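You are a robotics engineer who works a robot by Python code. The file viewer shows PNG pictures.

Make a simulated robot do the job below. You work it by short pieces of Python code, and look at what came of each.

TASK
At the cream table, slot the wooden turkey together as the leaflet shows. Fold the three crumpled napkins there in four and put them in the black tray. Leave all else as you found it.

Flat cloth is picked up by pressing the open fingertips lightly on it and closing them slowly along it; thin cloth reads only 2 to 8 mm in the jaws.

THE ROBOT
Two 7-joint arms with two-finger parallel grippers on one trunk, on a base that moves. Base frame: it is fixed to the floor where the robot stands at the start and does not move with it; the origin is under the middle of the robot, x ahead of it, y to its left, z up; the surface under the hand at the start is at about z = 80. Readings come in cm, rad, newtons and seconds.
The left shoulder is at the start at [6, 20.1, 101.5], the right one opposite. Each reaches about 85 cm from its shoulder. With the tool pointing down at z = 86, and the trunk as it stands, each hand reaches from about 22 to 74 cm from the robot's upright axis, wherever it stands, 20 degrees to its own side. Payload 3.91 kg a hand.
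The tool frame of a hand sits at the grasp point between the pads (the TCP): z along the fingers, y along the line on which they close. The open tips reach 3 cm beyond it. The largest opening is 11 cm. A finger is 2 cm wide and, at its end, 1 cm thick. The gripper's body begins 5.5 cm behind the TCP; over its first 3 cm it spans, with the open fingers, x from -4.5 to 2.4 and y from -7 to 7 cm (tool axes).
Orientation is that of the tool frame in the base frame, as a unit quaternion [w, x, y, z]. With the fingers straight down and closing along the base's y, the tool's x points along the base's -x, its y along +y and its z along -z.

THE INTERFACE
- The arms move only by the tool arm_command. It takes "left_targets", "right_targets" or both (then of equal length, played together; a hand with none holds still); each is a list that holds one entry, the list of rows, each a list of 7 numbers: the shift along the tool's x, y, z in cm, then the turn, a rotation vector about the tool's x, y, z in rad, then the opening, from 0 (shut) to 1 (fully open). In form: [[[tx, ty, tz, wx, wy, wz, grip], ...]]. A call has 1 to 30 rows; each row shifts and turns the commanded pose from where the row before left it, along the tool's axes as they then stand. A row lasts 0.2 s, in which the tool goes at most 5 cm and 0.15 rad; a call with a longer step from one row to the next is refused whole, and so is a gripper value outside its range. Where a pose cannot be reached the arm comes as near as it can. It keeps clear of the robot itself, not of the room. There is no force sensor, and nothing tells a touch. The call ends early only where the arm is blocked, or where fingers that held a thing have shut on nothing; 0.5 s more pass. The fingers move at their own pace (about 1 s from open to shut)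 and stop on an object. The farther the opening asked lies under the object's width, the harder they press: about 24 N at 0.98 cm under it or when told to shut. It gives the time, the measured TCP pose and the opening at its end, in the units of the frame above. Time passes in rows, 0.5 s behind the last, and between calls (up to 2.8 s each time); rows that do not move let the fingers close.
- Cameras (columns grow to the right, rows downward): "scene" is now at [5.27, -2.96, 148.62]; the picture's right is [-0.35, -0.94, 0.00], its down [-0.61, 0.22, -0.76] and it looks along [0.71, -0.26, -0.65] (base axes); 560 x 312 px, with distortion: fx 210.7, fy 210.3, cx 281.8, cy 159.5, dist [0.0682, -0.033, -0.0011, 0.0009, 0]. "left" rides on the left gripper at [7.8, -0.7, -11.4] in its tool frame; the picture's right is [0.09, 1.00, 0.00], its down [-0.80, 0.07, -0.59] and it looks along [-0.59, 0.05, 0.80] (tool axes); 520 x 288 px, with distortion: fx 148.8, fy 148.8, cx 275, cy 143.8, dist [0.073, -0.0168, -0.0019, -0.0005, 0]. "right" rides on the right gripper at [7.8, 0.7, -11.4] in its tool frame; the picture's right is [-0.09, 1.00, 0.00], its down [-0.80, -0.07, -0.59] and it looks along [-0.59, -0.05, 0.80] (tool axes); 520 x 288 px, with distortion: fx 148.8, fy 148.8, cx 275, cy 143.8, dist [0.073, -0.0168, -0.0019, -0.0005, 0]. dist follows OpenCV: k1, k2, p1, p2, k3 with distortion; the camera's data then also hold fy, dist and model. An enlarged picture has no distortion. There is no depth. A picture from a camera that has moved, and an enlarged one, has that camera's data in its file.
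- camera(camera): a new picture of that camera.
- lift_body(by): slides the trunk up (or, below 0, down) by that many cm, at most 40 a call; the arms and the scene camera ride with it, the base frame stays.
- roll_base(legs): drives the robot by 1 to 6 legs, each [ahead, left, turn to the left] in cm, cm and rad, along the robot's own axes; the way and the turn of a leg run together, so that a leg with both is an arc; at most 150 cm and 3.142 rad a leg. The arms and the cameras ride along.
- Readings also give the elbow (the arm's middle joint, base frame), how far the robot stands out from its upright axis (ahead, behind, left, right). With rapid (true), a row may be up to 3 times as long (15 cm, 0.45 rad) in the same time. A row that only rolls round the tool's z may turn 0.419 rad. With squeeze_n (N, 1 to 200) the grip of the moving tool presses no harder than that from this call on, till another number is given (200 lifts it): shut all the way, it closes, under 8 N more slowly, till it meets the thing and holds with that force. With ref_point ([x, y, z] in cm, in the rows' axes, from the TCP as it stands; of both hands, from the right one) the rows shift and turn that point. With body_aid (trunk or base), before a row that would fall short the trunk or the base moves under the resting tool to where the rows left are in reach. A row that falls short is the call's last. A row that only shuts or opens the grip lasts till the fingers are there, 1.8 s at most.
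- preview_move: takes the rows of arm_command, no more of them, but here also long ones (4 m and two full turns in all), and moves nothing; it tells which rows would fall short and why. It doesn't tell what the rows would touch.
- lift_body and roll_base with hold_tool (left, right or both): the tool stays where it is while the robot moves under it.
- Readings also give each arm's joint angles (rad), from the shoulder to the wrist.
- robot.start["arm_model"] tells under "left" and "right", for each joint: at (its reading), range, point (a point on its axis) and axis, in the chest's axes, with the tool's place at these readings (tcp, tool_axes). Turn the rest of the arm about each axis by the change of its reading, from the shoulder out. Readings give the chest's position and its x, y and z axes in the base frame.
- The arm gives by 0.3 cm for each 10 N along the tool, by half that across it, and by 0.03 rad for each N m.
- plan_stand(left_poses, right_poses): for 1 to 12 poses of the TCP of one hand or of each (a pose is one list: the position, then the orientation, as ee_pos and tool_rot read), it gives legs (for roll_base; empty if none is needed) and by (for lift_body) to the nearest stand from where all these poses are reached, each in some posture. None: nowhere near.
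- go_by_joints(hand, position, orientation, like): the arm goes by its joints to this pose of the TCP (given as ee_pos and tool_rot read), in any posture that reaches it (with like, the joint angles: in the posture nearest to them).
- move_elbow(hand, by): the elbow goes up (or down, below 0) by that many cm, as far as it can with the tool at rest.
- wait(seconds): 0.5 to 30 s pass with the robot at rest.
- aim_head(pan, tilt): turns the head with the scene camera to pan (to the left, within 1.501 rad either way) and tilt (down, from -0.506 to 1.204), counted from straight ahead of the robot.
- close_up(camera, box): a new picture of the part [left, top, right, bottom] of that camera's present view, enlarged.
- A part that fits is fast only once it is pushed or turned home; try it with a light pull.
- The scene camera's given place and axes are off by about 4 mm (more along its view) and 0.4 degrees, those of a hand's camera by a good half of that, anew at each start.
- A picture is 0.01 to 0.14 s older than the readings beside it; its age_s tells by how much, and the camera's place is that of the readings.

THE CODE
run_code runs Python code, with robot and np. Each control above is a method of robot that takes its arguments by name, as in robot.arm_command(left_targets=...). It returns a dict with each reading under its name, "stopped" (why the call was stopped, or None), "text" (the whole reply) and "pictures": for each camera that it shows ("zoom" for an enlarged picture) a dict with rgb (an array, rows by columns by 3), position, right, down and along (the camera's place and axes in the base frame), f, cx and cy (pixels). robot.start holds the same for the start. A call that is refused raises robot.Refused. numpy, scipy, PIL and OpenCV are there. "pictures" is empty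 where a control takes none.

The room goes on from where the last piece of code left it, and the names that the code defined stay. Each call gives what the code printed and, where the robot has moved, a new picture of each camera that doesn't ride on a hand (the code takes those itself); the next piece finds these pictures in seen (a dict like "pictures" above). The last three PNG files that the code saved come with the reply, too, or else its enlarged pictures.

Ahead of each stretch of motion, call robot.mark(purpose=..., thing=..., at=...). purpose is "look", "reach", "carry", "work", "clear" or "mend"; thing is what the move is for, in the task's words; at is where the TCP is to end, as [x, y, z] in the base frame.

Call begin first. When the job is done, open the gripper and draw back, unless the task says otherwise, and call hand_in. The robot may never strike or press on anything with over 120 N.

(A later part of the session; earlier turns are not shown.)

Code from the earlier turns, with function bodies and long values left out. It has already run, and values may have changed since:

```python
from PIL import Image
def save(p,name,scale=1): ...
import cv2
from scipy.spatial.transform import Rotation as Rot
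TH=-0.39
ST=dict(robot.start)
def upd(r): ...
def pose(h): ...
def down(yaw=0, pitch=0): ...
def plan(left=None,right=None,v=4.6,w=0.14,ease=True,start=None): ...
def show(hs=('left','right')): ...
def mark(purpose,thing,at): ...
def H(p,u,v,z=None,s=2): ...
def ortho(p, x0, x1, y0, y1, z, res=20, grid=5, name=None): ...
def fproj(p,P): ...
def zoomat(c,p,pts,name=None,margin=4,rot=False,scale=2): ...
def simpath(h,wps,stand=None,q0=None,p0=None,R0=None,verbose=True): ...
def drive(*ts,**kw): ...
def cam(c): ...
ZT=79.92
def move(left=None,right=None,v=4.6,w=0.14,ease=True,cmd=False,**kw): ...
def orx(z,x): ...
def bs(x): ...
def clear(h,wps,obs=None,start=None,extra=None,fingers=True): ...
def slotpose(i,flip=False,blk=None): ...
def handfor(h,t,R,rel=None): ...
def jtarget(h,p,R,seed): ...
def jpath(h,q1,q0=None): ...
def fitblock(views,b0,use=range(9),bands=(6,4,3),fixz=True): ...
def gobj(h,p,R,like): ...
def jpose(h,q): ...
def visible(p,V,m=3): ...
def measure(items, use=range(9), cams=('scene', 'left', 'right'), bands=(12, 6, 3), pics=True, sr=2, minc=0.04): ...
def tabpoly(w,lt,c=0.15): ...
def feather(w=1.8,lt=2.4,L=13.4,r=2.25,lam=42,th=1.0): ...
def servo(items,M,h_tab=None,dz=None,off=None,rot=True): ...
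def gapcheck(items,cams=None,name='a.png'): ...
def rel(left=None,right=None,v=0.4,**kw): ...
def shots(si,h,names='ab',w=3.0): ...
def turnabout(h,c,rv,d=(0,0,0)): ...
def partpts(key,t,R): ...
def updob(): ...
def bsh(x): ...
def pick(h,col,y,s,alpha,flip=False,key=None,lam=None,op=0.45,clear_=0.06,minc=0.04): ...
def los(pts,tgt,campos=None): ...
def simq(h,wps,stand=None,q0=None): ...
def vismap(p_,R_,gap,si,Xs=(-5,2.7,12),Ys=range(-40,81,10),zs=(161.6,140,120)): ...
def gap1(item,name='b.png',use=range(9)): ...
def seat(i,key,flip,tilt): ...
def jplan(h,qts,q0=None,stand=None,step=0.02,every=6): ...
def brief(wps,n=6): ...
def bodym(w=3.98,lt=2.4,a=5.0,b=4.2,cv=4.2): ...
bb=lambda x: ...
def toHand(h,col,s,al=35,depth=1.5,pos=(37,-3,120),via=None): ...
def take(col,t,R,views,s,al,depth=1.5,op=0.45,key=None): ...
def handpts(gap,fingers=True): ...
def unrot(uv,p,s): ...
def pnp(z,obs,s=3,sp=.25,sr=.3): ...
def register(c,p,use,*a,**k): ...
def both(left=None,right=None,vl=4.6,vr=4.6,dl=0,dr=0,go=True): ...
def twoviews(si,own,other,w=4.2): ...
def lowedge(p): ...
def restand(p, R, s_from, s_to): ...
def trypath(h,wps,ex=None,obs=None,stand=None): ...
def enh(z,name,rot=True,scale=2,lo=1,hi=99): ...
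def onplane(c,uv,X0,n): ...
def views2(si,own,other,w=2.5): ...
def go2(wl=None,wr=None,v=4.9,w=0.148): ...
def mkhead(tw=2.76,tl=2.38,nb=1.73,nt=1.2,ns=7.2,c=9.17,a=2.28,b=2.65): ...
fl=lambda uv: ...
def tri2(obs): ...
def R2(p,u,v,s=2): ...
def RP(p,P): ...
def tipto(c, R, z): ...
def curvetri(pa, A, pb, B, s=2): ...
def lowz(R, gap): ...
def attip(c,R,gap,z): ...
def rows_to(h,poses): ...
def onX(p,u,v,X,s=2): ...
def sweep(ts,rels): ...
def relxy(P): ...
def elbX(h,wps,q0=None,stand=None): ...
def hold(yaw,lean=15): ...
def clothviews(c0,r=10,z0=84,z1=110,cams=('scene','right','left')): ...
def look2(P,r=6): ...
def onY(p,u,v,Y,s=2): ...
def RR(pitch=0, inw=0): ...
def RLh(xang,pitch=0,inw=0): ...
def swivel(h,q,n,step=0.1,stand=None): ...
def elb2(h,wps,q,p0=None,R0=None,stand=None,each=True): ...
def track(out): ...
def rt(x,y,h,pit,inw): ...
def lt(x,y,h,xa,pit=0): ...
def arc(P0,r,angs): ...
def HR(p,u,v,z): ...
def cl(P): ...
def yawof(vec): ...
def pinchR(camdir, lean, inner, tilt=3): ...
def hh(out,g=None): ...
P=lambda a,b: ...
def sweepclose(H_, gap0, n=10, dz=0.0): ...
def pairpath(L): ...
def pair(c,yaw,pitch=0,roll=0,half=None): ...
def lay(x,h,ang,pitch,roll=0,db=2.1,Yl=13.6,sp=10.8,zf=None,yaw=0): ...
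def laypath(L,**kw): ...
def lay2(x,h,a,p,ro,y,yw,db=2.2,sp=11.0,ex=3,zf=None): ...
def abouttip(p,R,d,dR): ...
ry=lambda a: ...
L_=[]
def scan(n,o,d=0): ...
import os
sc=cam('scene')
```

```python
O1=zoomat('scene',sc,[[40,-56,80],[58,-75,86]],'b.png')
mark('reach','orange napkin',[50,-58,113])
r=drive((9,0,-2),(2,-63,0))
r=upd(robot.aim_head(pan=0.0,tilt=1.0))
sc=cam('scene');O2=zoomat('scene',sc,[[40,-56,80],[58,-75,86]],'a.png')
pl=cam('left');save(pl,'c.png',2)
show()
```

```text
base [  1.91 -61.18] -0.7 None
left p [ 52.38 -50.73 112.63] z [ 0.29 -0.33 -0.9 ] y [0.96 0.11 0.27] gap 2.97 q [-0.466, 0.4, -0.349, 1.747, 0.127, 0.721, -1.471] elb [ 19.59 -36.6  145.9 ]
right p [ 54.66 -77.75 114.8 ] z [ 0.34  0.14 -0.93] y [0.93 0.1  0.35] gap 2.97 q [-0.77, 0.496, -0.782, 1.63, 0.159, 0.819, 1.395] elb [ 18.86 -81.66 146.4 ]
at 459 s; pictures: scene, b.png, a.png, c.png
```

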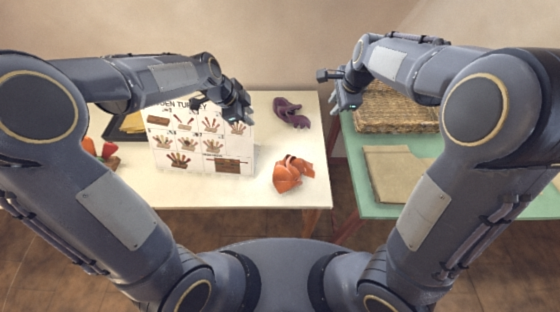

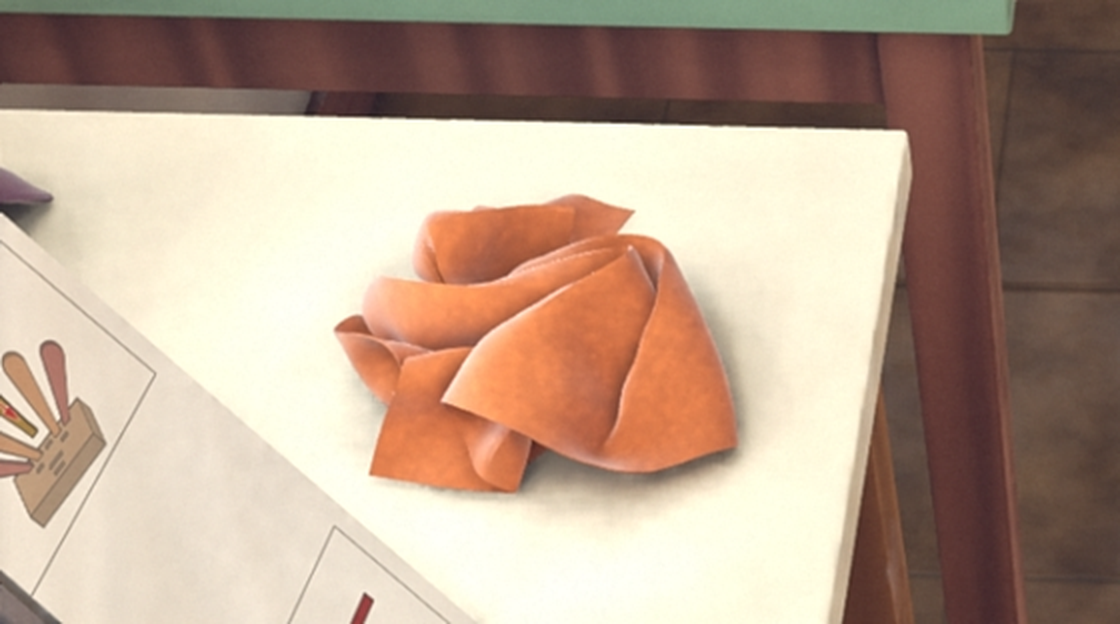

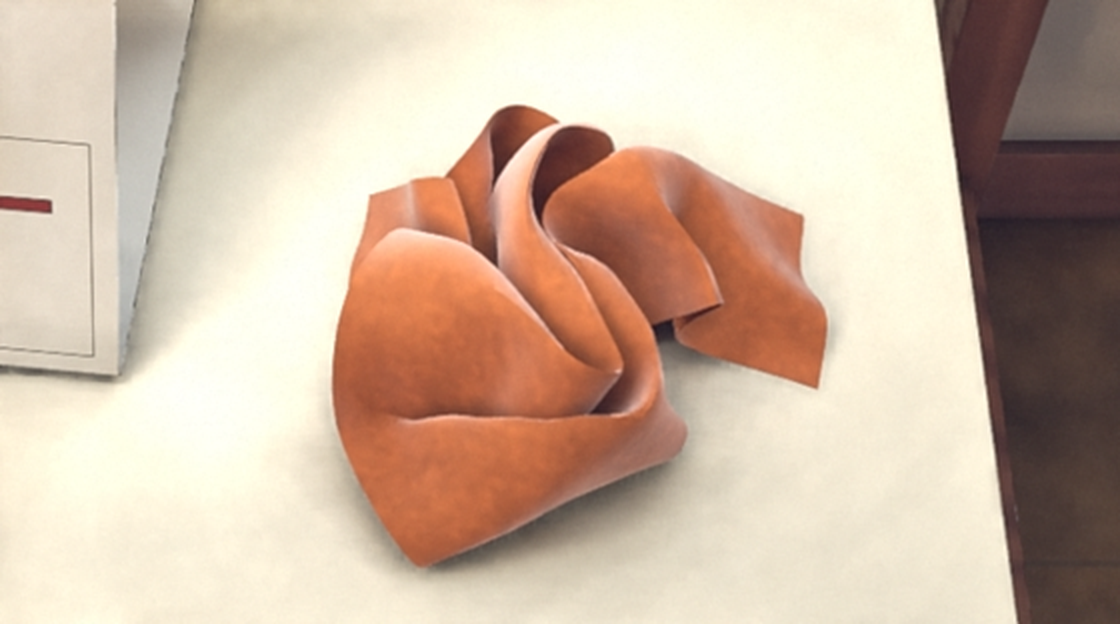

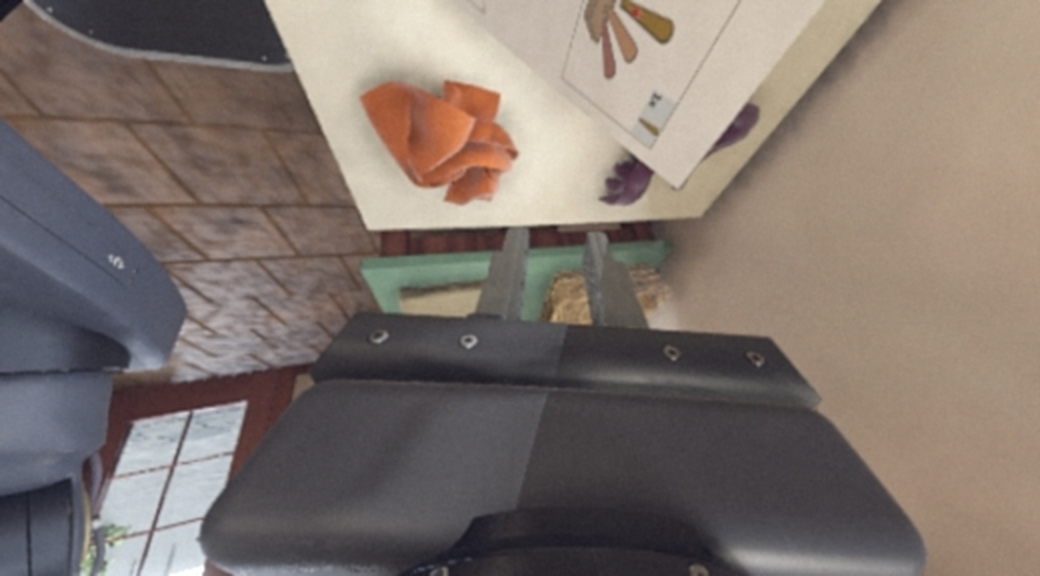

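```python
B=[[40,-56,80],[58,-75,86],[40,-75,80],[58,-56,80]]
OL=zoomat('left',pl,B,margin=0);enh(OL,'a.png',rot=False)
pr=cam('right');OR=zoomat('right',pr,B,margin=0);enh(OR,'b.png',rot=False)
P2=zoomat('scene',sc,[[76,-55,80],[99,-75,86]]);enh(P2,'c.png',rot=False,lo=0.1,hi=60)
```

```text
at 459 s; pictures: a.png, b.png, c.png
```

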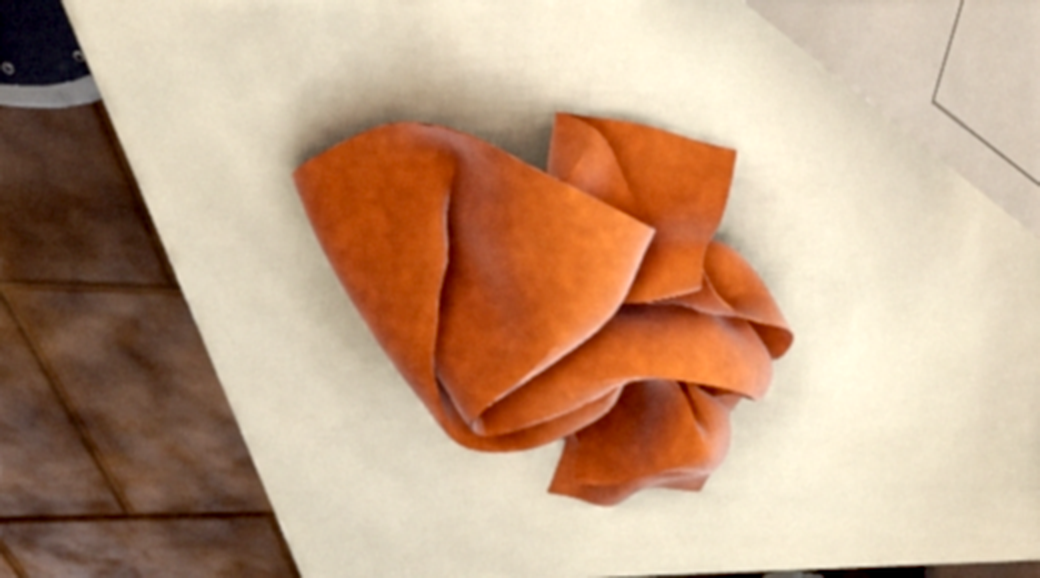

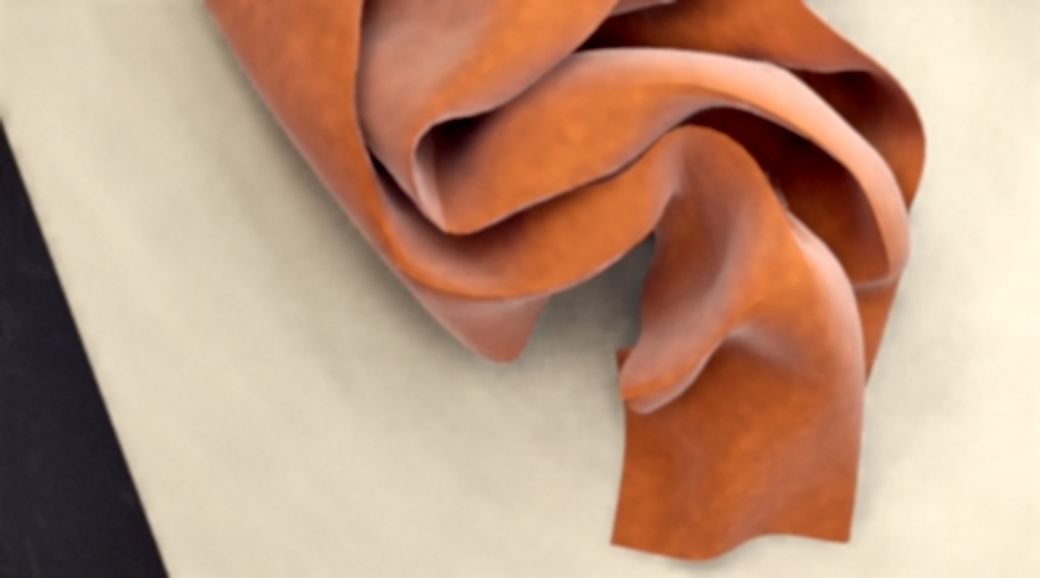

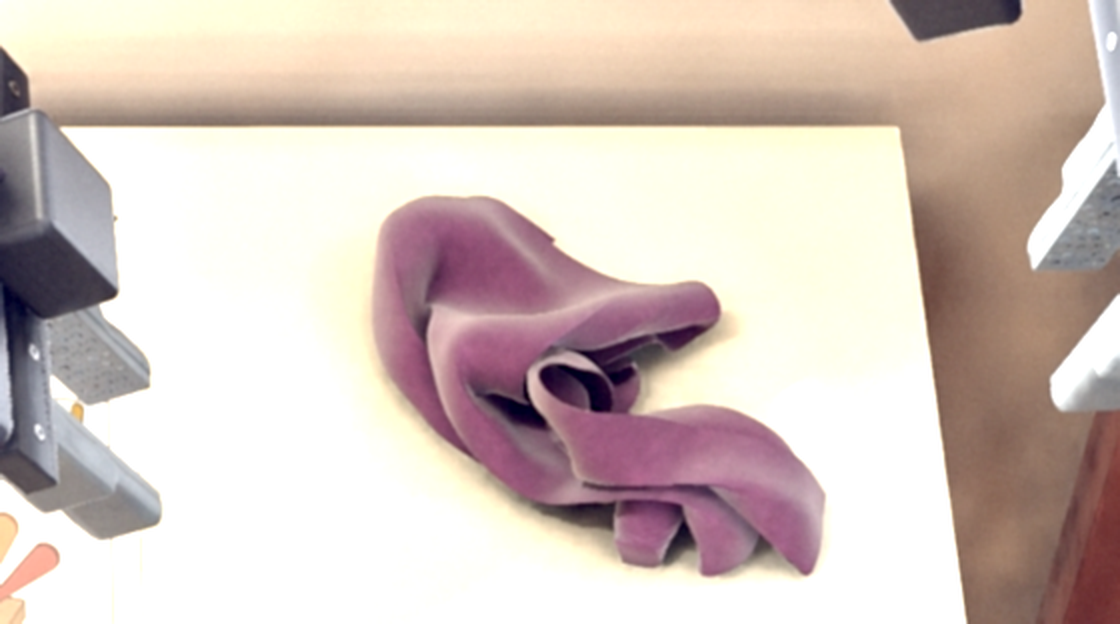

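```python
print('A',tri2([R2(OL,655,232),R2(O1,443,402)]))
print('B',tri2([R2(OL,737,150),R2(O2,370,196)]),tri2([R2(OL,737,150),R2(O1,371,474)]))
print('C',tri2([R2(OL,548,492),R2(O2,819,387),R2(OR,612,543)]),tri2([R2(O1,634,210),R2(OR,612,543)]))
print('D',tri2([R2(OL,702,490),R2(O2,803,215),R2(OR,850,541)]))
print('E',tri2([R2(OL,557,113),R2(O1,517,491)]))
print('front',tri2([R2(OL,294,177),R2(O2,422,567)]))
print('Cinner',tri2([R2(O2,676,320),R2(OR,617,352)]))
z1=zoomat('left',pl,[[48,-57,80],[54,-63,87]],margin=0);enh(z1,'a.png',rot=False)
z2=zoomat('right',pr,[[47,-69,80],[54,-76,82]],margin=0);enh(z2,'b.png',rot=False)
```

```text
A (array([ 52.25, -60.3 ,  82.7 ]), [0.22, 0.22])
B (array([ 55.3 , -58.41,  80.41]), [0.11, 0.11]) (array([ 55.66, -58.73,  79.67]), [0.17, 0.17])
C (array([ 47.16, -74.96,  80.1 ]), [0.08, 0.14, 0.06]) (array([ 47.29, -74.98,  79.74]), [0.14, 0.14])
D (array([ 54.58, -75.01,  80.06]), [0.11, 0.15, 0.06])
E (array([ 49.19, -57.84,  79.92]), [0.2, 0.2])
front (array([ 40.05, -60.43,  80.44]), [0.15, 0.15])
Cinner (array([ 48.54, -69.71,  82.44]), [0.21, 0.21])
at 459 s; pictures: a.png, b.png
```

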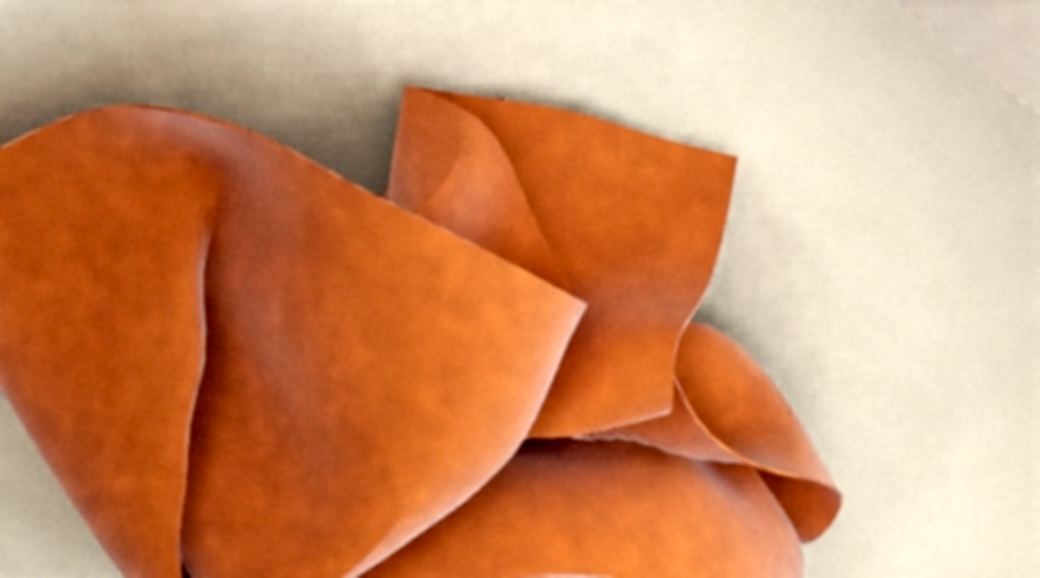

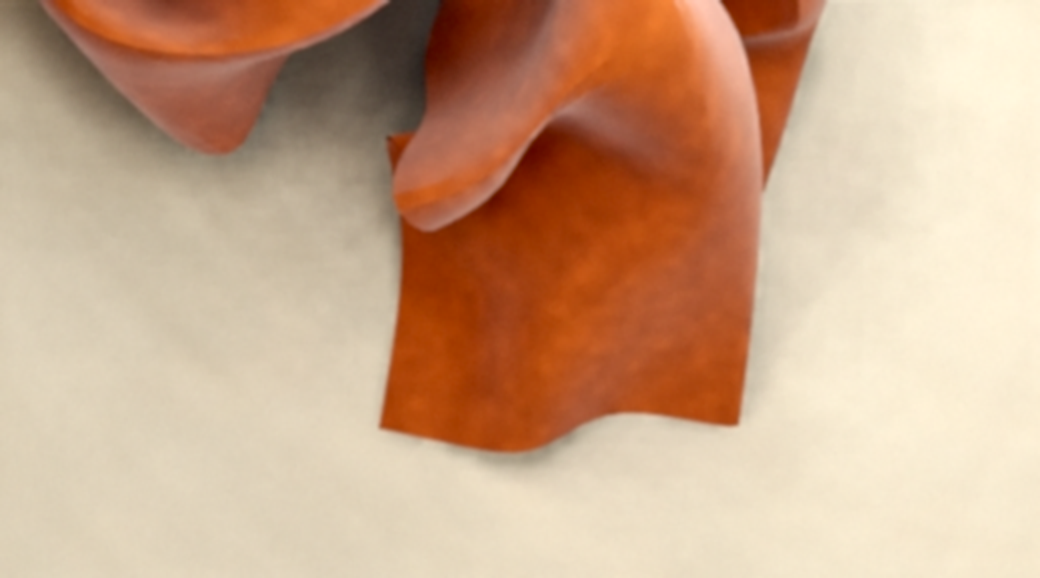

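```python
for uv in[(381,428),(401,290),(403,220),(388,137),(738,424),(620,413)]: print(uv,H(z2,*uv,80.15))
print('Stip',tri2([R2(O2,722,303),R2(z2,425,228)]))
print('wave',tri2([R2(O2,826,315),R2(z2,520,452)]))
for uv in[(819,387),(750,365),(680,342)]: print(uv,H(O2,*uv,80.15))
```

```text
(381, 428) [ 47.16 -75.04  80.15]
(401, 290) [ 48.07 -72.46  80.15]
(403, 220) [ 48.36 -71.2   80.15]
(388, 137) [ 48.38 -69.76  80.15]
(738, 424) [ 54.53 -75.08  80.15]
(620, 413) [ 52.04 -74.82  80.15]
Stip (array([ 48.88, -71.25,  83.12]), [0.13, 0.13])
wave (array([ 49.86, -75.42,  80.46]), [0.12, 0.12])
(819, 387) [ 47.05 -74.83  80.15]
(750, 365) [ 47.97 -72.38  80.15]
(680, 342) [ 48.94 -69.86  80.15]
at 459 s; pictures: none, as the robot has not moved
```

```python
Cc=np.array([47.15,-75.0,0]);hv=np.array([0.30,0.954,0]);hv/=np.linalg.norm(hv);uu=np.array([hv[1],-hv[0],0])
Rp=pinchR(hv,-5,uu,1.5);g0=5.6
cc=Cc+hv*2.15+uu*2.0
pp=attip(cc,Rp,g0,ZT+0.03);print(pp,Rp.as_matrix())
wr=[(pp+[1,-1,14],Rp,g0/11),(pp+[0,0,4.5],Rp,g0/11)]
simpath('right',wr+[(pp,Rp)])
mark('reach','corner of the orange napkin',pp)
r=go2(None,wr)
pr=cam('right');z2=zoomat('right',pr,[[44,-69,80],[56,-78,82],[44,-78,80],[56,-69,84]],margin=0)
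im=z2['rgb'].copy()
for s_ in(-1,1):
    for a_ in(-1,1):
        q=fproj(z2,np.array([pp+Rp.apply([a_,s_*g0/2,3])]))[0];cv2.circle(im,(int(q[0]),int(q[1])),2,(0,255,0),-1)
Image.fromarray(im).resize((im.shape[1]*2,im.shape[0]*2),Image.LANCZOS).save('a.png')
show(['right'])
```

```text
[ 49.55 -73.77  83.12] [[ 0.3   0.95  0.05]
 [ 0.95 -0.3   0.08]
 [ 0.09  0.03 -1.  ]]
right [ 50.5 -74.8  97.1] err 0.00 q [-0.65  0.87 -0.72  1.73  0.39  0.71  1.69] elb [ 28. -74. 140.] wr [ 49. -76. 118.] leaf 25.0 margin 0.92
right [ 49.5 -73.8  87.6] err 0.00 q [-0.52  1.05 -0.58  1.75  0.49  0.47  1.62] elb [ 33. -74. 135.] wr [ 48. -75. 108.] leaf 25.9 margin 0.90
right [ 49.5 -73.8  83.1] err 0.00 q [-0.44  1.15 -0.51  1.71  0.52  0.38  1.58] elb [ 36. -74. 132.] wr [ 48. -75. 104.] leaf 26.7 margin 0.91
8 every row is in reach
right p [ 49.51 -73.76  87.64] z [ 0.05  0.07 -1.  ] y [ 0.95 -0.3   0.03] gap 5.56 q [-0.527, 1.056, -0.576, 1.744, 0.48, 0.475, 1.634] elb [ 32.88 -73.95 135.3 ]
at 462 s; pictures: scene, a.png
```

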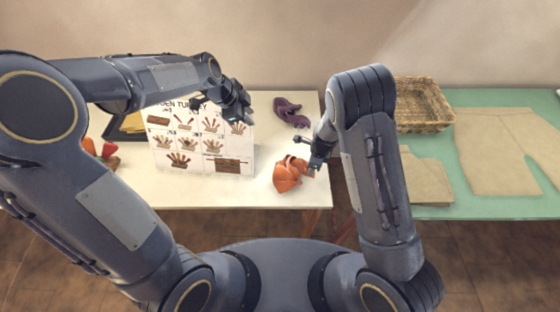

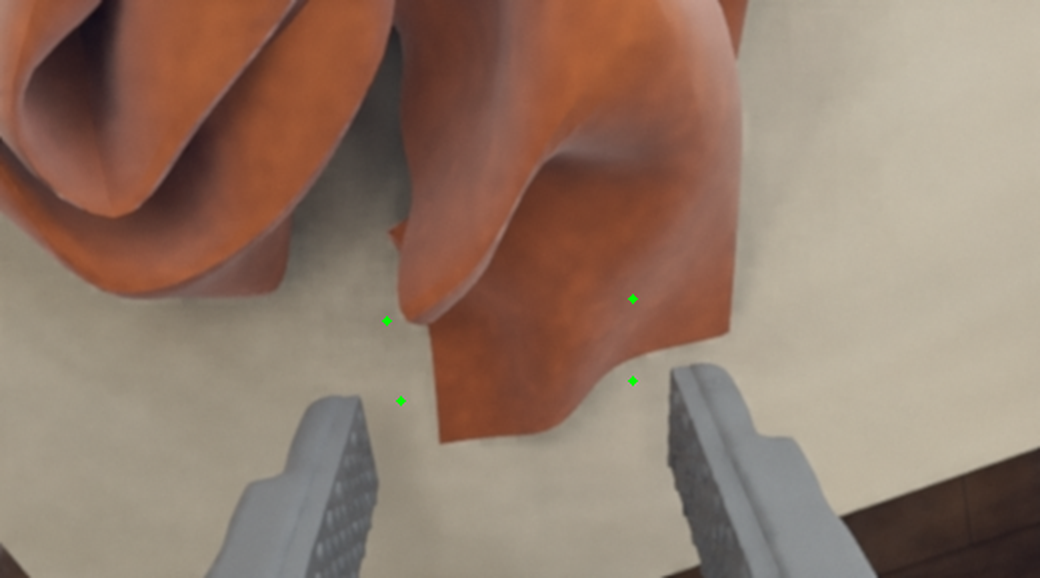

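```python
a_=np.radians(80);hv2=np.array([np.cos(a_),np.sin(a_),0]);uu2=np.array([hv2[1],-hv2[0],0])
Rp=pinchR(hv2,-5,uu2,1.5);cc2=cc+hv*0.3
pp=attip(cc2,Rp,g0,ZT+0.02)
mark('reach','corner of the orange napkin',pp)
r=move(None,[(pp+[0,0,2.0],Rp,g0/11),(pp,Rp,g0/11)],v=1.2)
r=sweepclose({'right':(pp,Rp,uu2*0.15)},g0,n=10)
show(['right'])
pr=cam('right');z2=zoomat('right',pr,[[44,-69,80],[56,-78,82],[44,-78,80],[56,-69,84]],'a.png',margin=0)
sc=cam('scene');zs=zoomat('scene',sc,[[44,-69,80],[56,-78,86]],'b.png')
```

```text
right p [ 50.08 -73.63  83.21] z [ 0.04  0.08 -1.  ] y [ 0.98 -0.17  0.02] gap 0.53 q [-0.429, 1.155, -0.496, 1.672, 0.456, 0.422, 1.513] elb [ 35.6  -74.78 131.8 ]
at 482 s; pictures: scene, a.png, b.png
```

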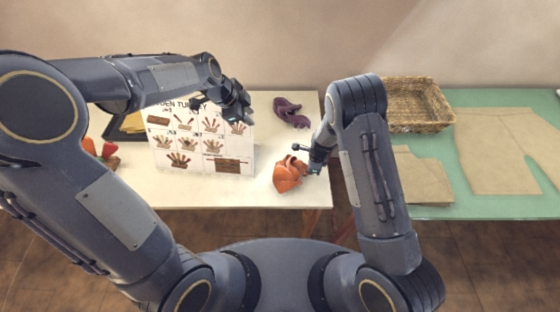

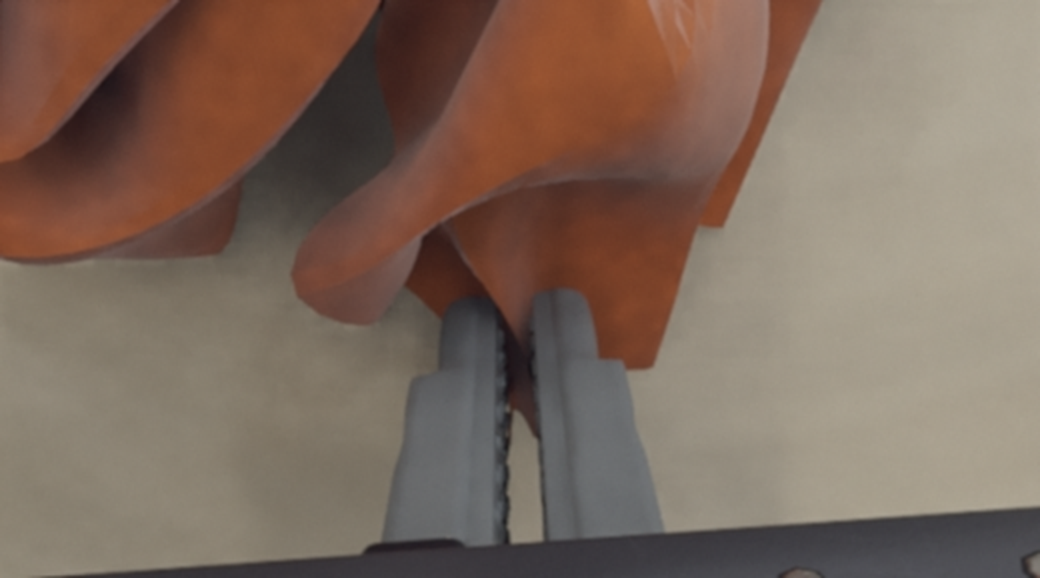

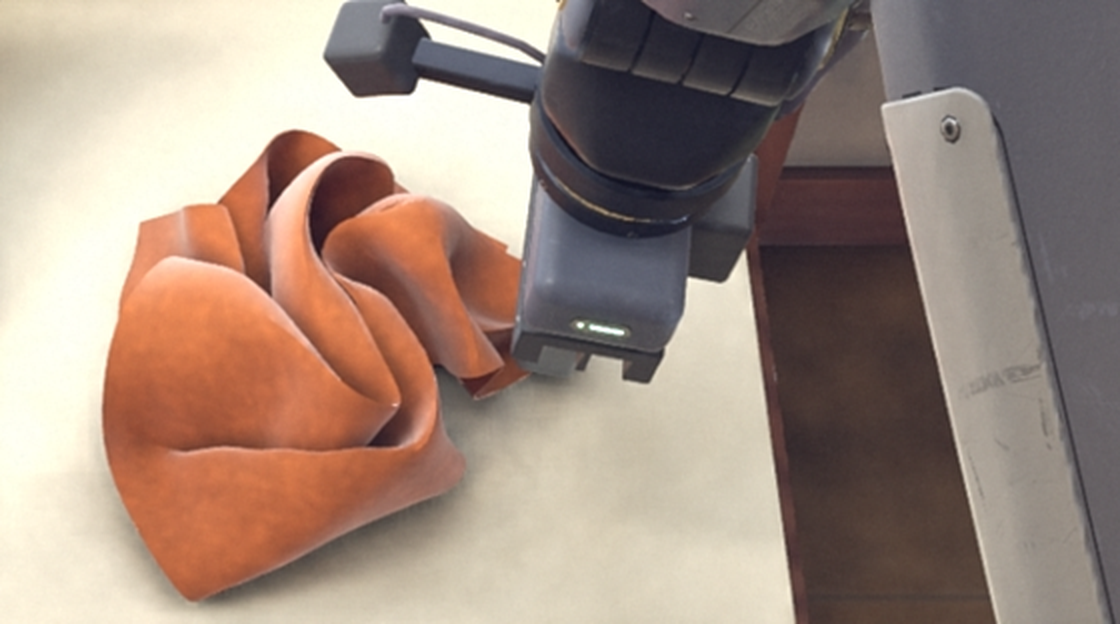

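```python
p0,R0=pose('right')
wr=[(p0+[0,0.7,6],Rp,0),(np.array([49,-69.5,105]),Rp,0),(np.array([48,-69,131]),Rp,0)]
simpath('right',wr)
wl=[(pose('left')[0],pose('left')[1])]*3
hh(plan(wl,wr))
mark('carry','orange napkin',wr[-1][0])
r=move(None,wr,v=3.0)
show(['right'])
V=clothviews((48,-69),r=10,z0=84,z1=130,cams=('scene','right','left'))
```

```text
right [ 50.1 -72.9  89.2] err 0.00 q [-0.53  1.03 -0.57  1.73  0.43  0.53  1.56] elb [ 33. -74. 136.] wr [ 49. -75. 110.] leaf 25.1 margin 0.93
right [ 49.  -69.5 105. ] err 0.00 q [-0.86  0.76 -0.77  1.7   0.3   0.9   1.77] elb [ 23. -73. 144.] wr [ 48. -71. 125.] leaf 22.1 margin 0.91
right [ 48. -69. 131.] err 0.00 q [-1.04  0.56 -0.9   1.13  0.16  1.66  1.96] elb [ 17. -77. 147.] wr [ 47. -71. 151.] leaf 22.7 margin 0.35
hand to hand (np.float64(7.4), 5)
right p [ 47.9 -69.  130.9] z [ 0.04  0.08 -1.  ] y [ 0.98 -0.17  0.03] gap 0.24 q [-1.026, 0.555, -0.866, 1.122, 0.143, 1.656, 1.972] elb [ 16.61 -77.5  146.8 ]
at 488 s; pictures: scene, a.png, b.png, c.png
```

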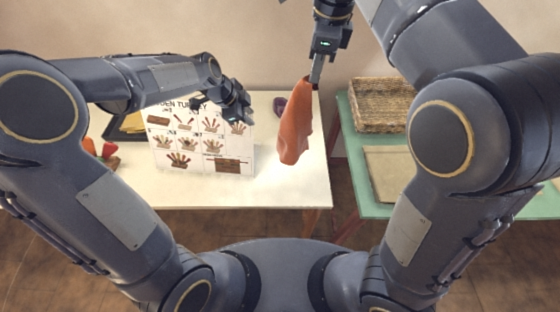

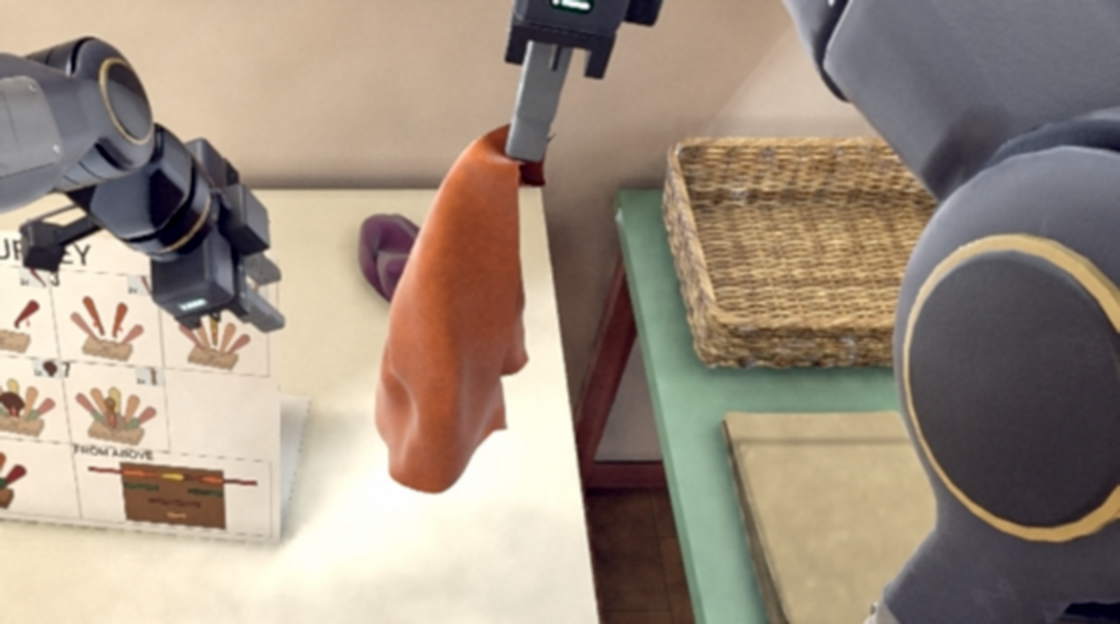

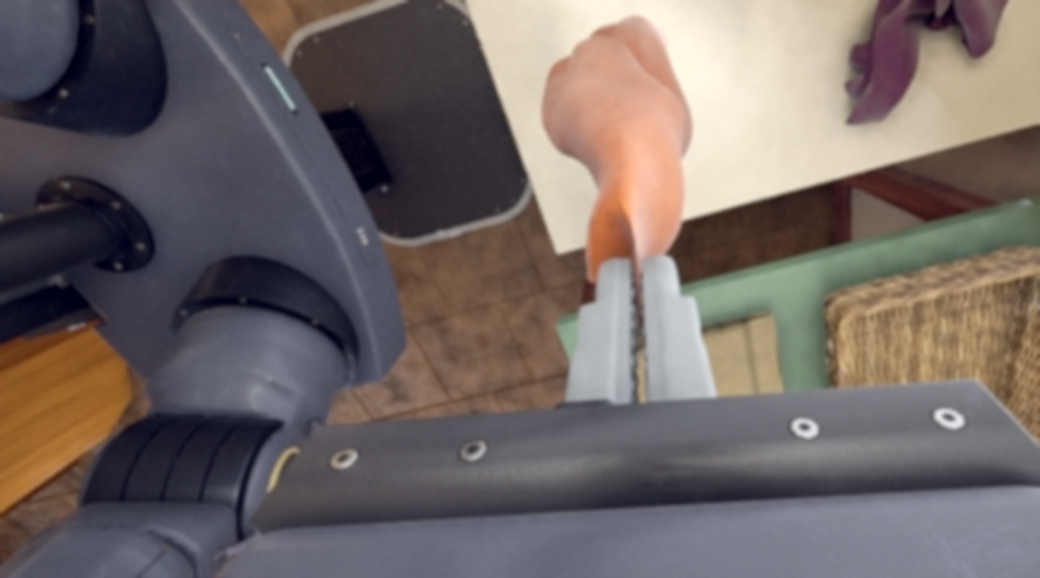

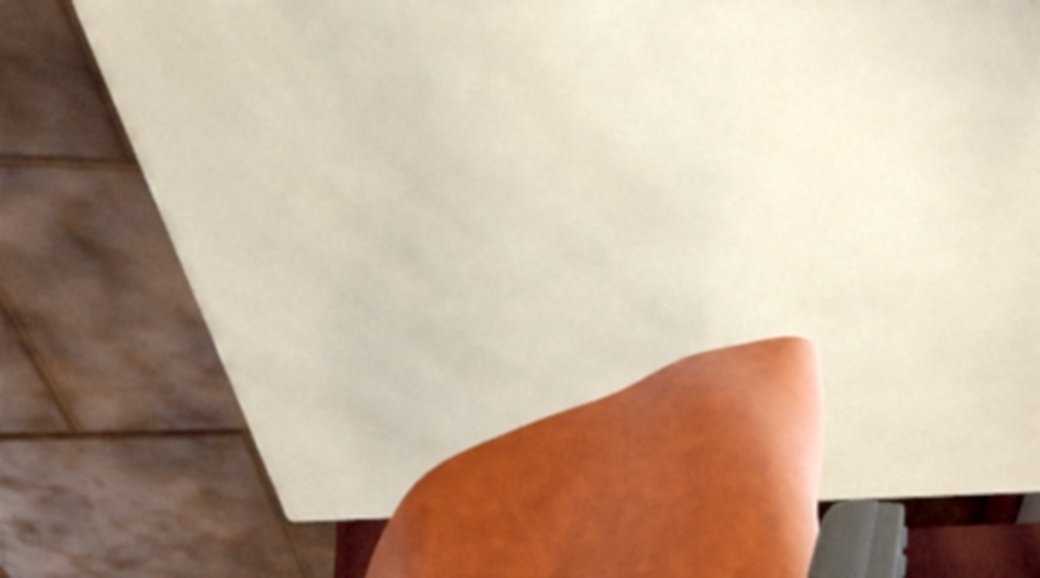

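```python
sc=cam('scene');zs=zoomat('scene',sc,[[46,-60,90],[50,-72,90],[48,-66,130]],margin=0);enh(zs,'a.png',rot=False,lo=0.2,hi=99.8)
pl=cam('left');save(pl,'b.png',2)
pr=cam('right');zr=zoomat('right',pr,[[48,-69,130],[42,-60,100],[56,-60,100]],margin=5);enh(zr,'c.png',rot=False)
for X in(44,48,52): print(X,onX(V['scene'],430,492,X),onX(V['scene'],505,428,X),onX(V['scene'],525,365,X),onX(V['scene'],378,410,X))
```

```text
44 [ 44.   -63.96  96.4 ] [ 44.   -69.36 105.75] [ 44.   -69.94 113.21] [ 44.   -59.74 108.11]
48 [ 48.   -64.29  89.79] [ 48.   -70.25 100.12] [ 48.   -70.89 108.37] [ 48.   -59.62 102.72]
52 [ 52.   -64.61  83.18] [ 52.   -71.14  94.49] [ 52.   -71.84 103.52] [ 52.   -59.5   97.34]
at 488 s; pictures: a.png, b.png, c.png
```

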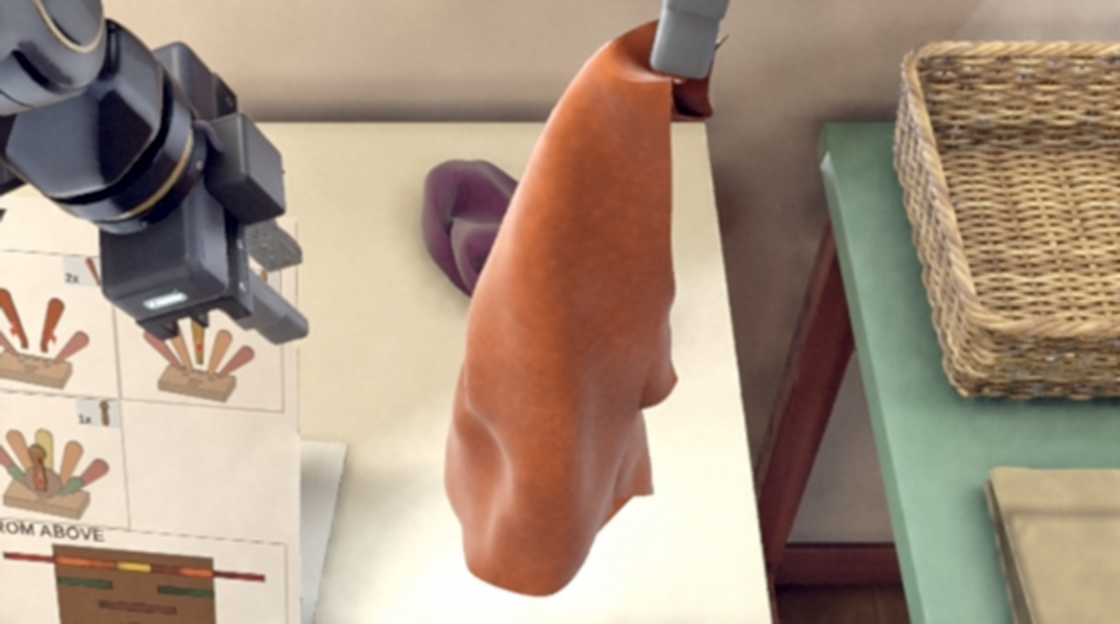

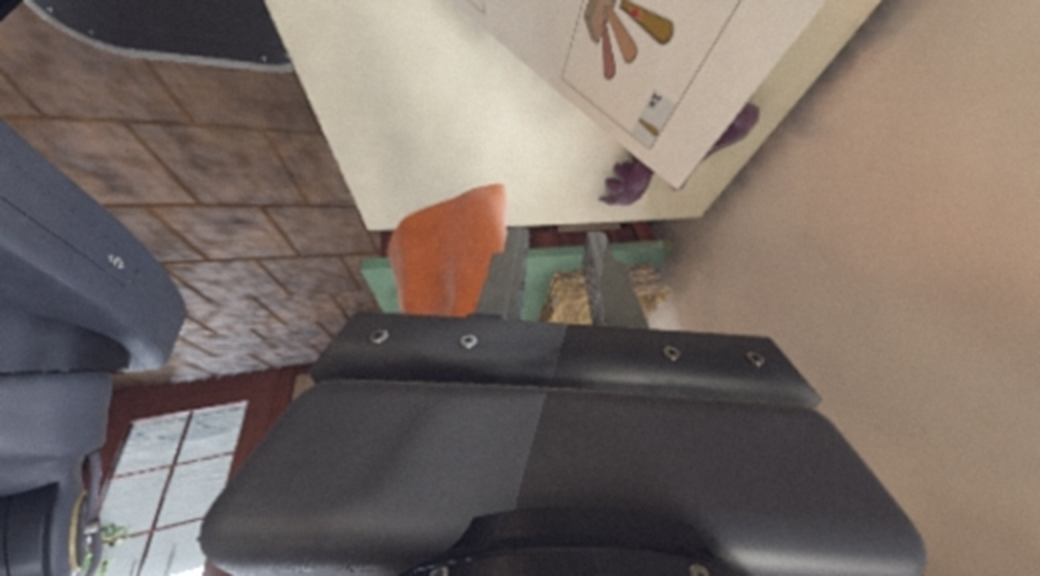

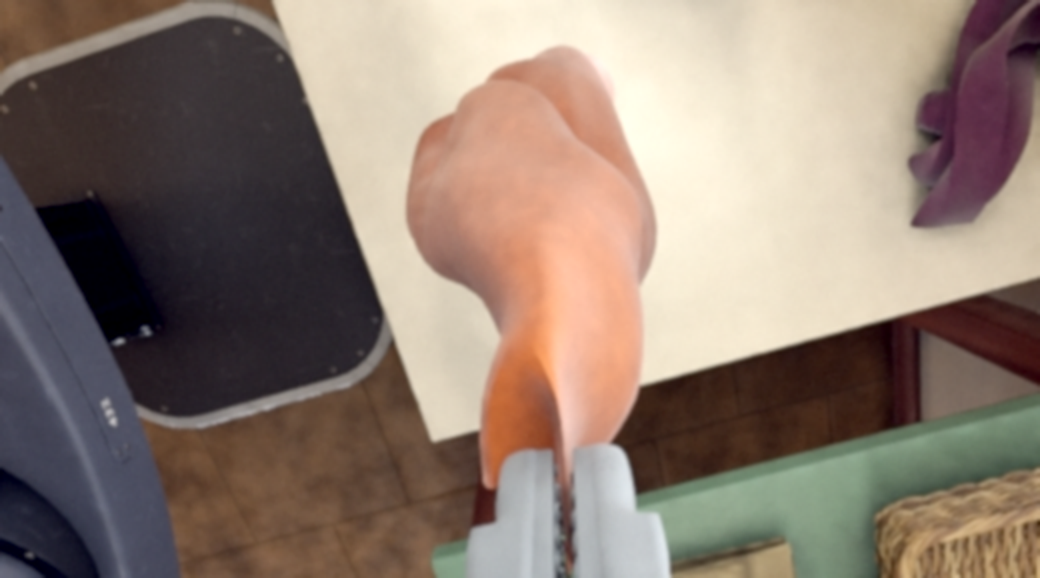

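```python
print(tri2([R2(pl,500,186),R2(zs,520,592)]))
p0,R0=pose('right');g=0.
def rowsd(R,ds,g=0.): return [[*map(float,R.inv().apply(d)),0.,0.,0.,g] for d in ds]
rows=rowsd(R0,[(0,0,-9),(0,0,0),(0,0,9),(0,0,0),(0,0,-9),(0,0,0),(0,0,9),(0,0,0)])
print(robot.preview_move(right_targets=[rows])['text'])
mark('work','shake out the orange napkin',p0)
r=upd(robot.arm_command(right_targets=[rows],rapid=True));print(r['stopped'])
show(['right'])
sc=cam('scene');zs=zoomat('scene',sc,[[46,-60,86],[50,-72,86],[48,-66,130]],margin=0);enh(zs,'a.png',rot=False,lo=0.2,hi=99.8)
pl=cam('left');save(pl,'b.png',2)
```

```text
(array([ 52.44, -64.66,  86.69]), [2.46, 2.46])
every row is in reach
None
right p [ 47.93 -69.03 130.97] z [ 0.04  0.08 -1.  ] y [ 0.98 -0.17  0.03] gap 0.24 q [-1.025, 0.555, -0.864, 1.117, 0.145, 1.66, 1.97] elb [ 16.71 -77.47 146.7 ]
at 491 s; pictures: scene, a.png, b.png
```

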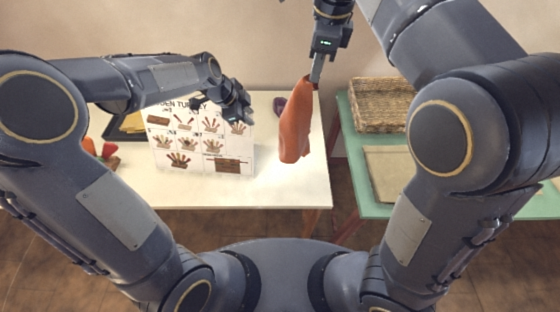

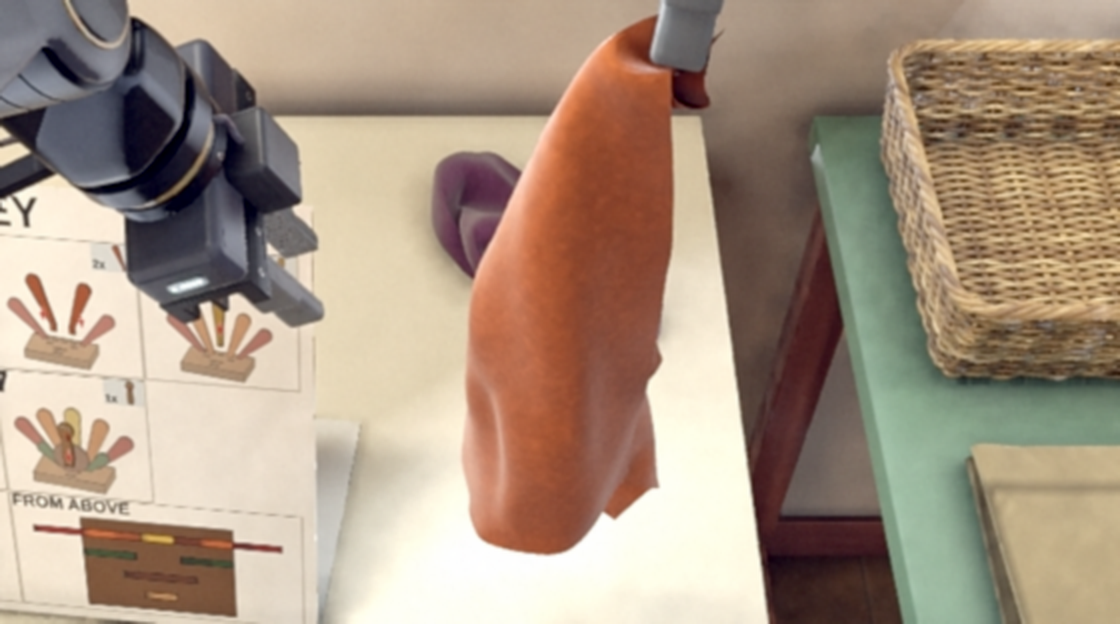

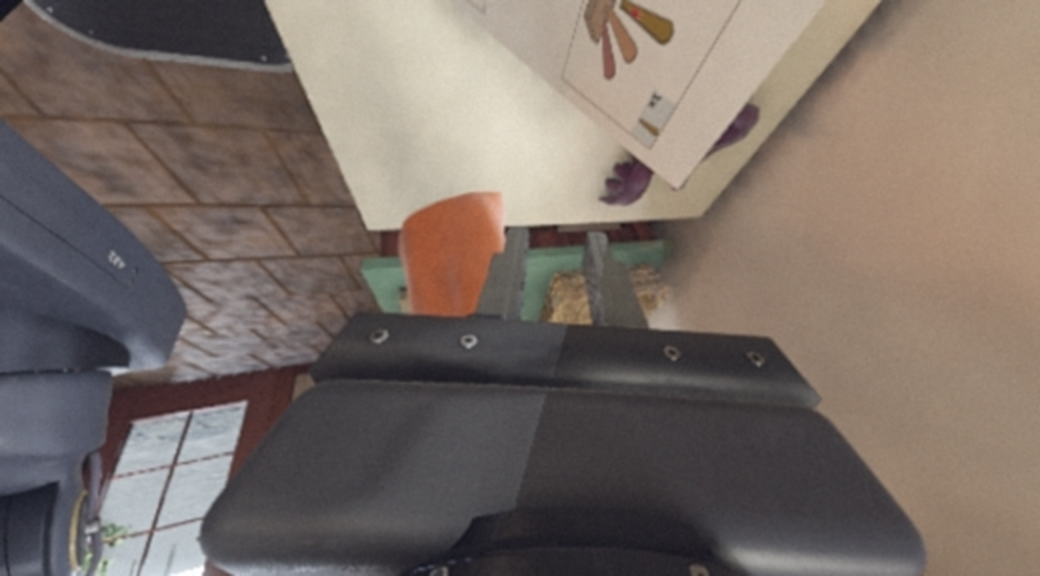

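```python
p0,R0=pose('right')
Rr=[down(-100+a_) for a_ in(60,120,180,205)]
print(R0.apply([1,0,0]),[R.apply([1,0,0]).round(2) for R in Rr])
wr=[(p0+(np.array([47,-64,131])-p0)*(i+1)/4,R,0) for i,R in enumerate(Rr)]
simpath('right',wr)
RLhz=orx([.15,-.99,0],[0,0,1])
pL,RL_=pose('left')
wl=[(np.array([47,-46,112]),Rot.from_rotvec((RLhz*RL_.inv()).as_rotvec()*0.5)*RL_,2.5/11),(np.array([44,-46,112]),RLhz,2.5/11)]
simpath('left',wl);clear('left',wl)
hh(plan(wl,wr))
```

```text
[0.17 0.98 0.09] [array([-0.77,  0.64,  0.  ]), array([-0.94, -0.34,  0.  ]), array([-0.17, -0.98,  0.  ]), array([ 0.26, -0.97,  0.  ])]
right [ 47.7 -67.8 131. ] err 0.00 q [-0.92  0.56 -0.64  1.06 -0.01  1.73  1.03] elb [ 19. -78. 146.] wr [ 48. -68. 151.] leaf 34.4 margin 0.27
right [ 47.5 -66.5 131. ] err 0.00 q [-0.83  0.54 -0.41  1.05 -0.11  1.74  0.08] elb [ 20. -79. 146.] wr [ 47. -67. 151.] leaf 34.0 margin 0.27
right [ 47.2 -65.3 131. ] err 0.00 q [-0.73  0.54 -0.2   1.04 -0.2   1.75 -0.87] elb [ 21. -81. 146.] wr [ 47. -65. 151.] leaf 33.7 margin 0.25
right [ 47. -64. 131.] err 0.00 q [-0.71  0.55 -0.11  1.03 -0.23  1.76 -1.26] elb [ 21. -81. 146.] wr [ 47. -64. 152.] leaf 33.5 margin 0.24
left [ 47. -46. 112.] err 0.00 q [ 1.36  0.7   1.4   2.33 -0.22 -0.11 -2.97] elb [ 13. -12. 132.] wr [ 33. -33. 119.] leaf 15.7 margin 0.03
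left [ 44. -46. 112.] err 11.01 q [ 0.99  2.03  2.47  2.04 -1.29  1.52 -2.97] elb [ 25. -23.  92.] wr [ 38. -25. 120.] leaf 20.4 margin 0.03
{'leaflet': (np.float64(11.0), array([ 52.2, -50.5, 112.6]), array([1. , 2.5, 3. ])), 'turkey': (np.float64(31.1), array([ 44., -46., 112.]), array([ -4.,  -4., -22.])), 'block': (np.float64(40.9), array([ 44.3, -46. , 112. ]), array([ -4.,  -4., -22.])), 'tray': (np.float64(38.6), array([ 44., -46., 112.]), array([ -4.,  -4., -22.])), 'wall': (np.float64(49.2), array([ 52.2, -50.5, 112.6]), array([ 2.4,  5.8, -5.5]))}
hand to hand (np.float64(15.1), 0)
at 491 s; pictures: none, as the robot has not moved
```

```python
for zdir,pos in(([.15,-.99,0],[47,-52,112]),([.4,-.9,0],[47,-52,112]),([.6,-.8,0],[45,-52,112])):
    Rh=orx(zdir,[0,0,1]);wl=[(np.array(pos,float),Rh,2.5/11)]
    simpath('left',wl)
    print(robot.preview_move(left_targets=[plan(left=wl)['left']])['text'])
```

```text
left [ 47. -52. 112.] err 10.30 q [ 0.96  2.03  2.24  1.99 -1.35  1.3  -2.97] elb [ 26. -23.  92.] wr [ 42. -31. 118.] leaf 15.4 margin 0.03
left hand would fall short: row 17, 18, 19, 20, 21, 22 (row 17: joint 7 at its end (1 is at the shoulder); short by 0.1 cm and 0.052 rad; another posture of the arm reaches the last pose; with body_aid the robot looks for a place from which the rows are in reach)
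left [ 47. -52. 112.] err 0.00 q [ 0.33  0.57  0.06  2.13 -1.56 -1.18 -2.82] elb [ 26. -26. 139.] wr [ 39. -33. 112.] leaf 15.4 margin 0.18
every row is in reach
left [ 45. -52. 112.] err 0.00 q [-0.55  0.77 -0.96  2.35 -1.07 -1.72 -2.85] elb [ 28. -45. 142.] wr [ 33. -36. 112.] leaf 15.5 margin 0.15
every row is in reach
at 491 s; pictures: scene
```

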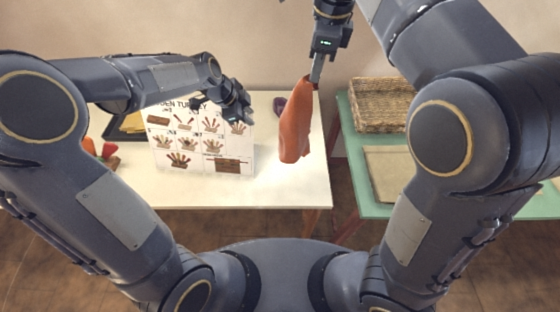

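```python
Rh=orx([.35,-.94,0],[0,0,1]);pw=np.array([44,-47,112.])
qt,e=jtarget('left',pw,Rh,np.array([0.1,0.7,-0.1,1.9,1.5,1.2,0.2]));print(qt,e)
wl,qe=jplan('left',qt,every=14)
wl=[(p,R,2.5/11) for p,R in wl]
for w in wl: print(w[0].round(0),w[1].apply([0,0,1]).round(2),w[1].apply([1,0,0]).round(2))
q=trypath('left',wl);clear('left',wl)
out=plan(wl,wr,w=0.148);hh(out);print(len(out['left']))
print(robot.preview_move(left_targets=[out['left'][:30]],right_targets=[out['right'][:30]])['text'])
# later poses
for pos,R in(([48,-58,118],Rh),([48,-58,100],Rh),([50,-52,115],Rot.from_euler('x',45,degrees=True)*Rh),([50,-48,128],down(90))):
    q=simpath('left',[(np.array(pos,float),R)],q0=q)
```

```text
[ 0.28  0.52 -0.21  2.13  1.4   1.41  0.38] 3.412270059808006e-14
[ 50. -50. 110.] [ 0.17 -0.41 -0.9 ] [-0.37  0.82 -0.44]
[ 47. -50. 109.] [ 0.06 -0.52 -0.85] [-0.69  0.6  -0.41]
[ 45. -50. 108.] [-0.01 -0.63 -0.78] [-0.91  0.32 -0.26]
[ 44. -50. 108.] [-0.03 -0.74 -0.67] [-1.    0.05 -0.01]
[ 43. -50. 108.] [-0.01 -0.84 -0.54] [-0.94 -0.17  0.28]
[ 43. -50. 109.] [ 0.04 -0.91 -0.4 ] [-0.77 -0.29  0.57]
[ 43. -50. 110.] [ 0.13 -0.96 -0.26] [-0.52 -0.29  0.8 ]
[ 43. -49. 111.] [ 0.24 -0.96 -0.12] [-0.24 -0.18  0.95]
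[ 44. -47. 112.] [ 0.34 -0.94 -0.  ] [ 0. -0.  1.]
q [ 0.07  0.57 -0.46  2.13  1.46  1.53  0.35] elb [ 27. -30. 141.] rows 27
{'leaflet': (np.float64(11.0), array([ 52.1, -50.6, 112.4]), array([1. , 2.5, 3. ])), 'turkey': (np.float64(33.8), array([ 43.9, -47.4, 111.4]), array([ -4.,  -4., -22.])), 'block': (np.float64(42.2), array([ 43.9, -47.2, 111.6]), array([ -4.,  -4., -22.])), 'tray': (np.float64(41.8), array([ 43.7, -47.8, 111.1]), array([ -4.,  -4., -22.])), 'wall': (np.float64(48.9), array([ 52.1, -50.6, 112.4]), array([-2.4,  5.8, -5.5]))}
hand to hand (np.float64(15.5), 0)
26
every row is in reach
left [ 48. -58. 118.] err 0.00 q [-0.22  0.49 -0.32  2.09  1.73  1.24  0.51] elb [ 24. -34. 144.] wr [ 41. -39. 118.] leaf 21.7 margin 0.52
left [ 48. -58. 100.] err 0.00 q [-0.03  1.04 -0.3   1.98  1.81  1.46  0.07] elb [ 37. -36. 131.] wr [ 41. -39. 100.] leaf 17.5 margin 0.55
left [ 50. -52. 115.] err 0.00 q [-0.64  0.35 -0.71  1.92  0.96  0.79  1.01] elb [ 18. -37. 147.] wr [ 43. -38. 129.] leaf 16.4 margin 0.60
left [ 50. -48. 128.] err 0.00 q [-0.94  0.57 -0.95  1.17  0.11  1.64  1.66] elb [ 19. -45. 146.] wr [ 50. -48. 148.] leaf 19.8 margin 0.37
at 491 s; pictures: scene
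```

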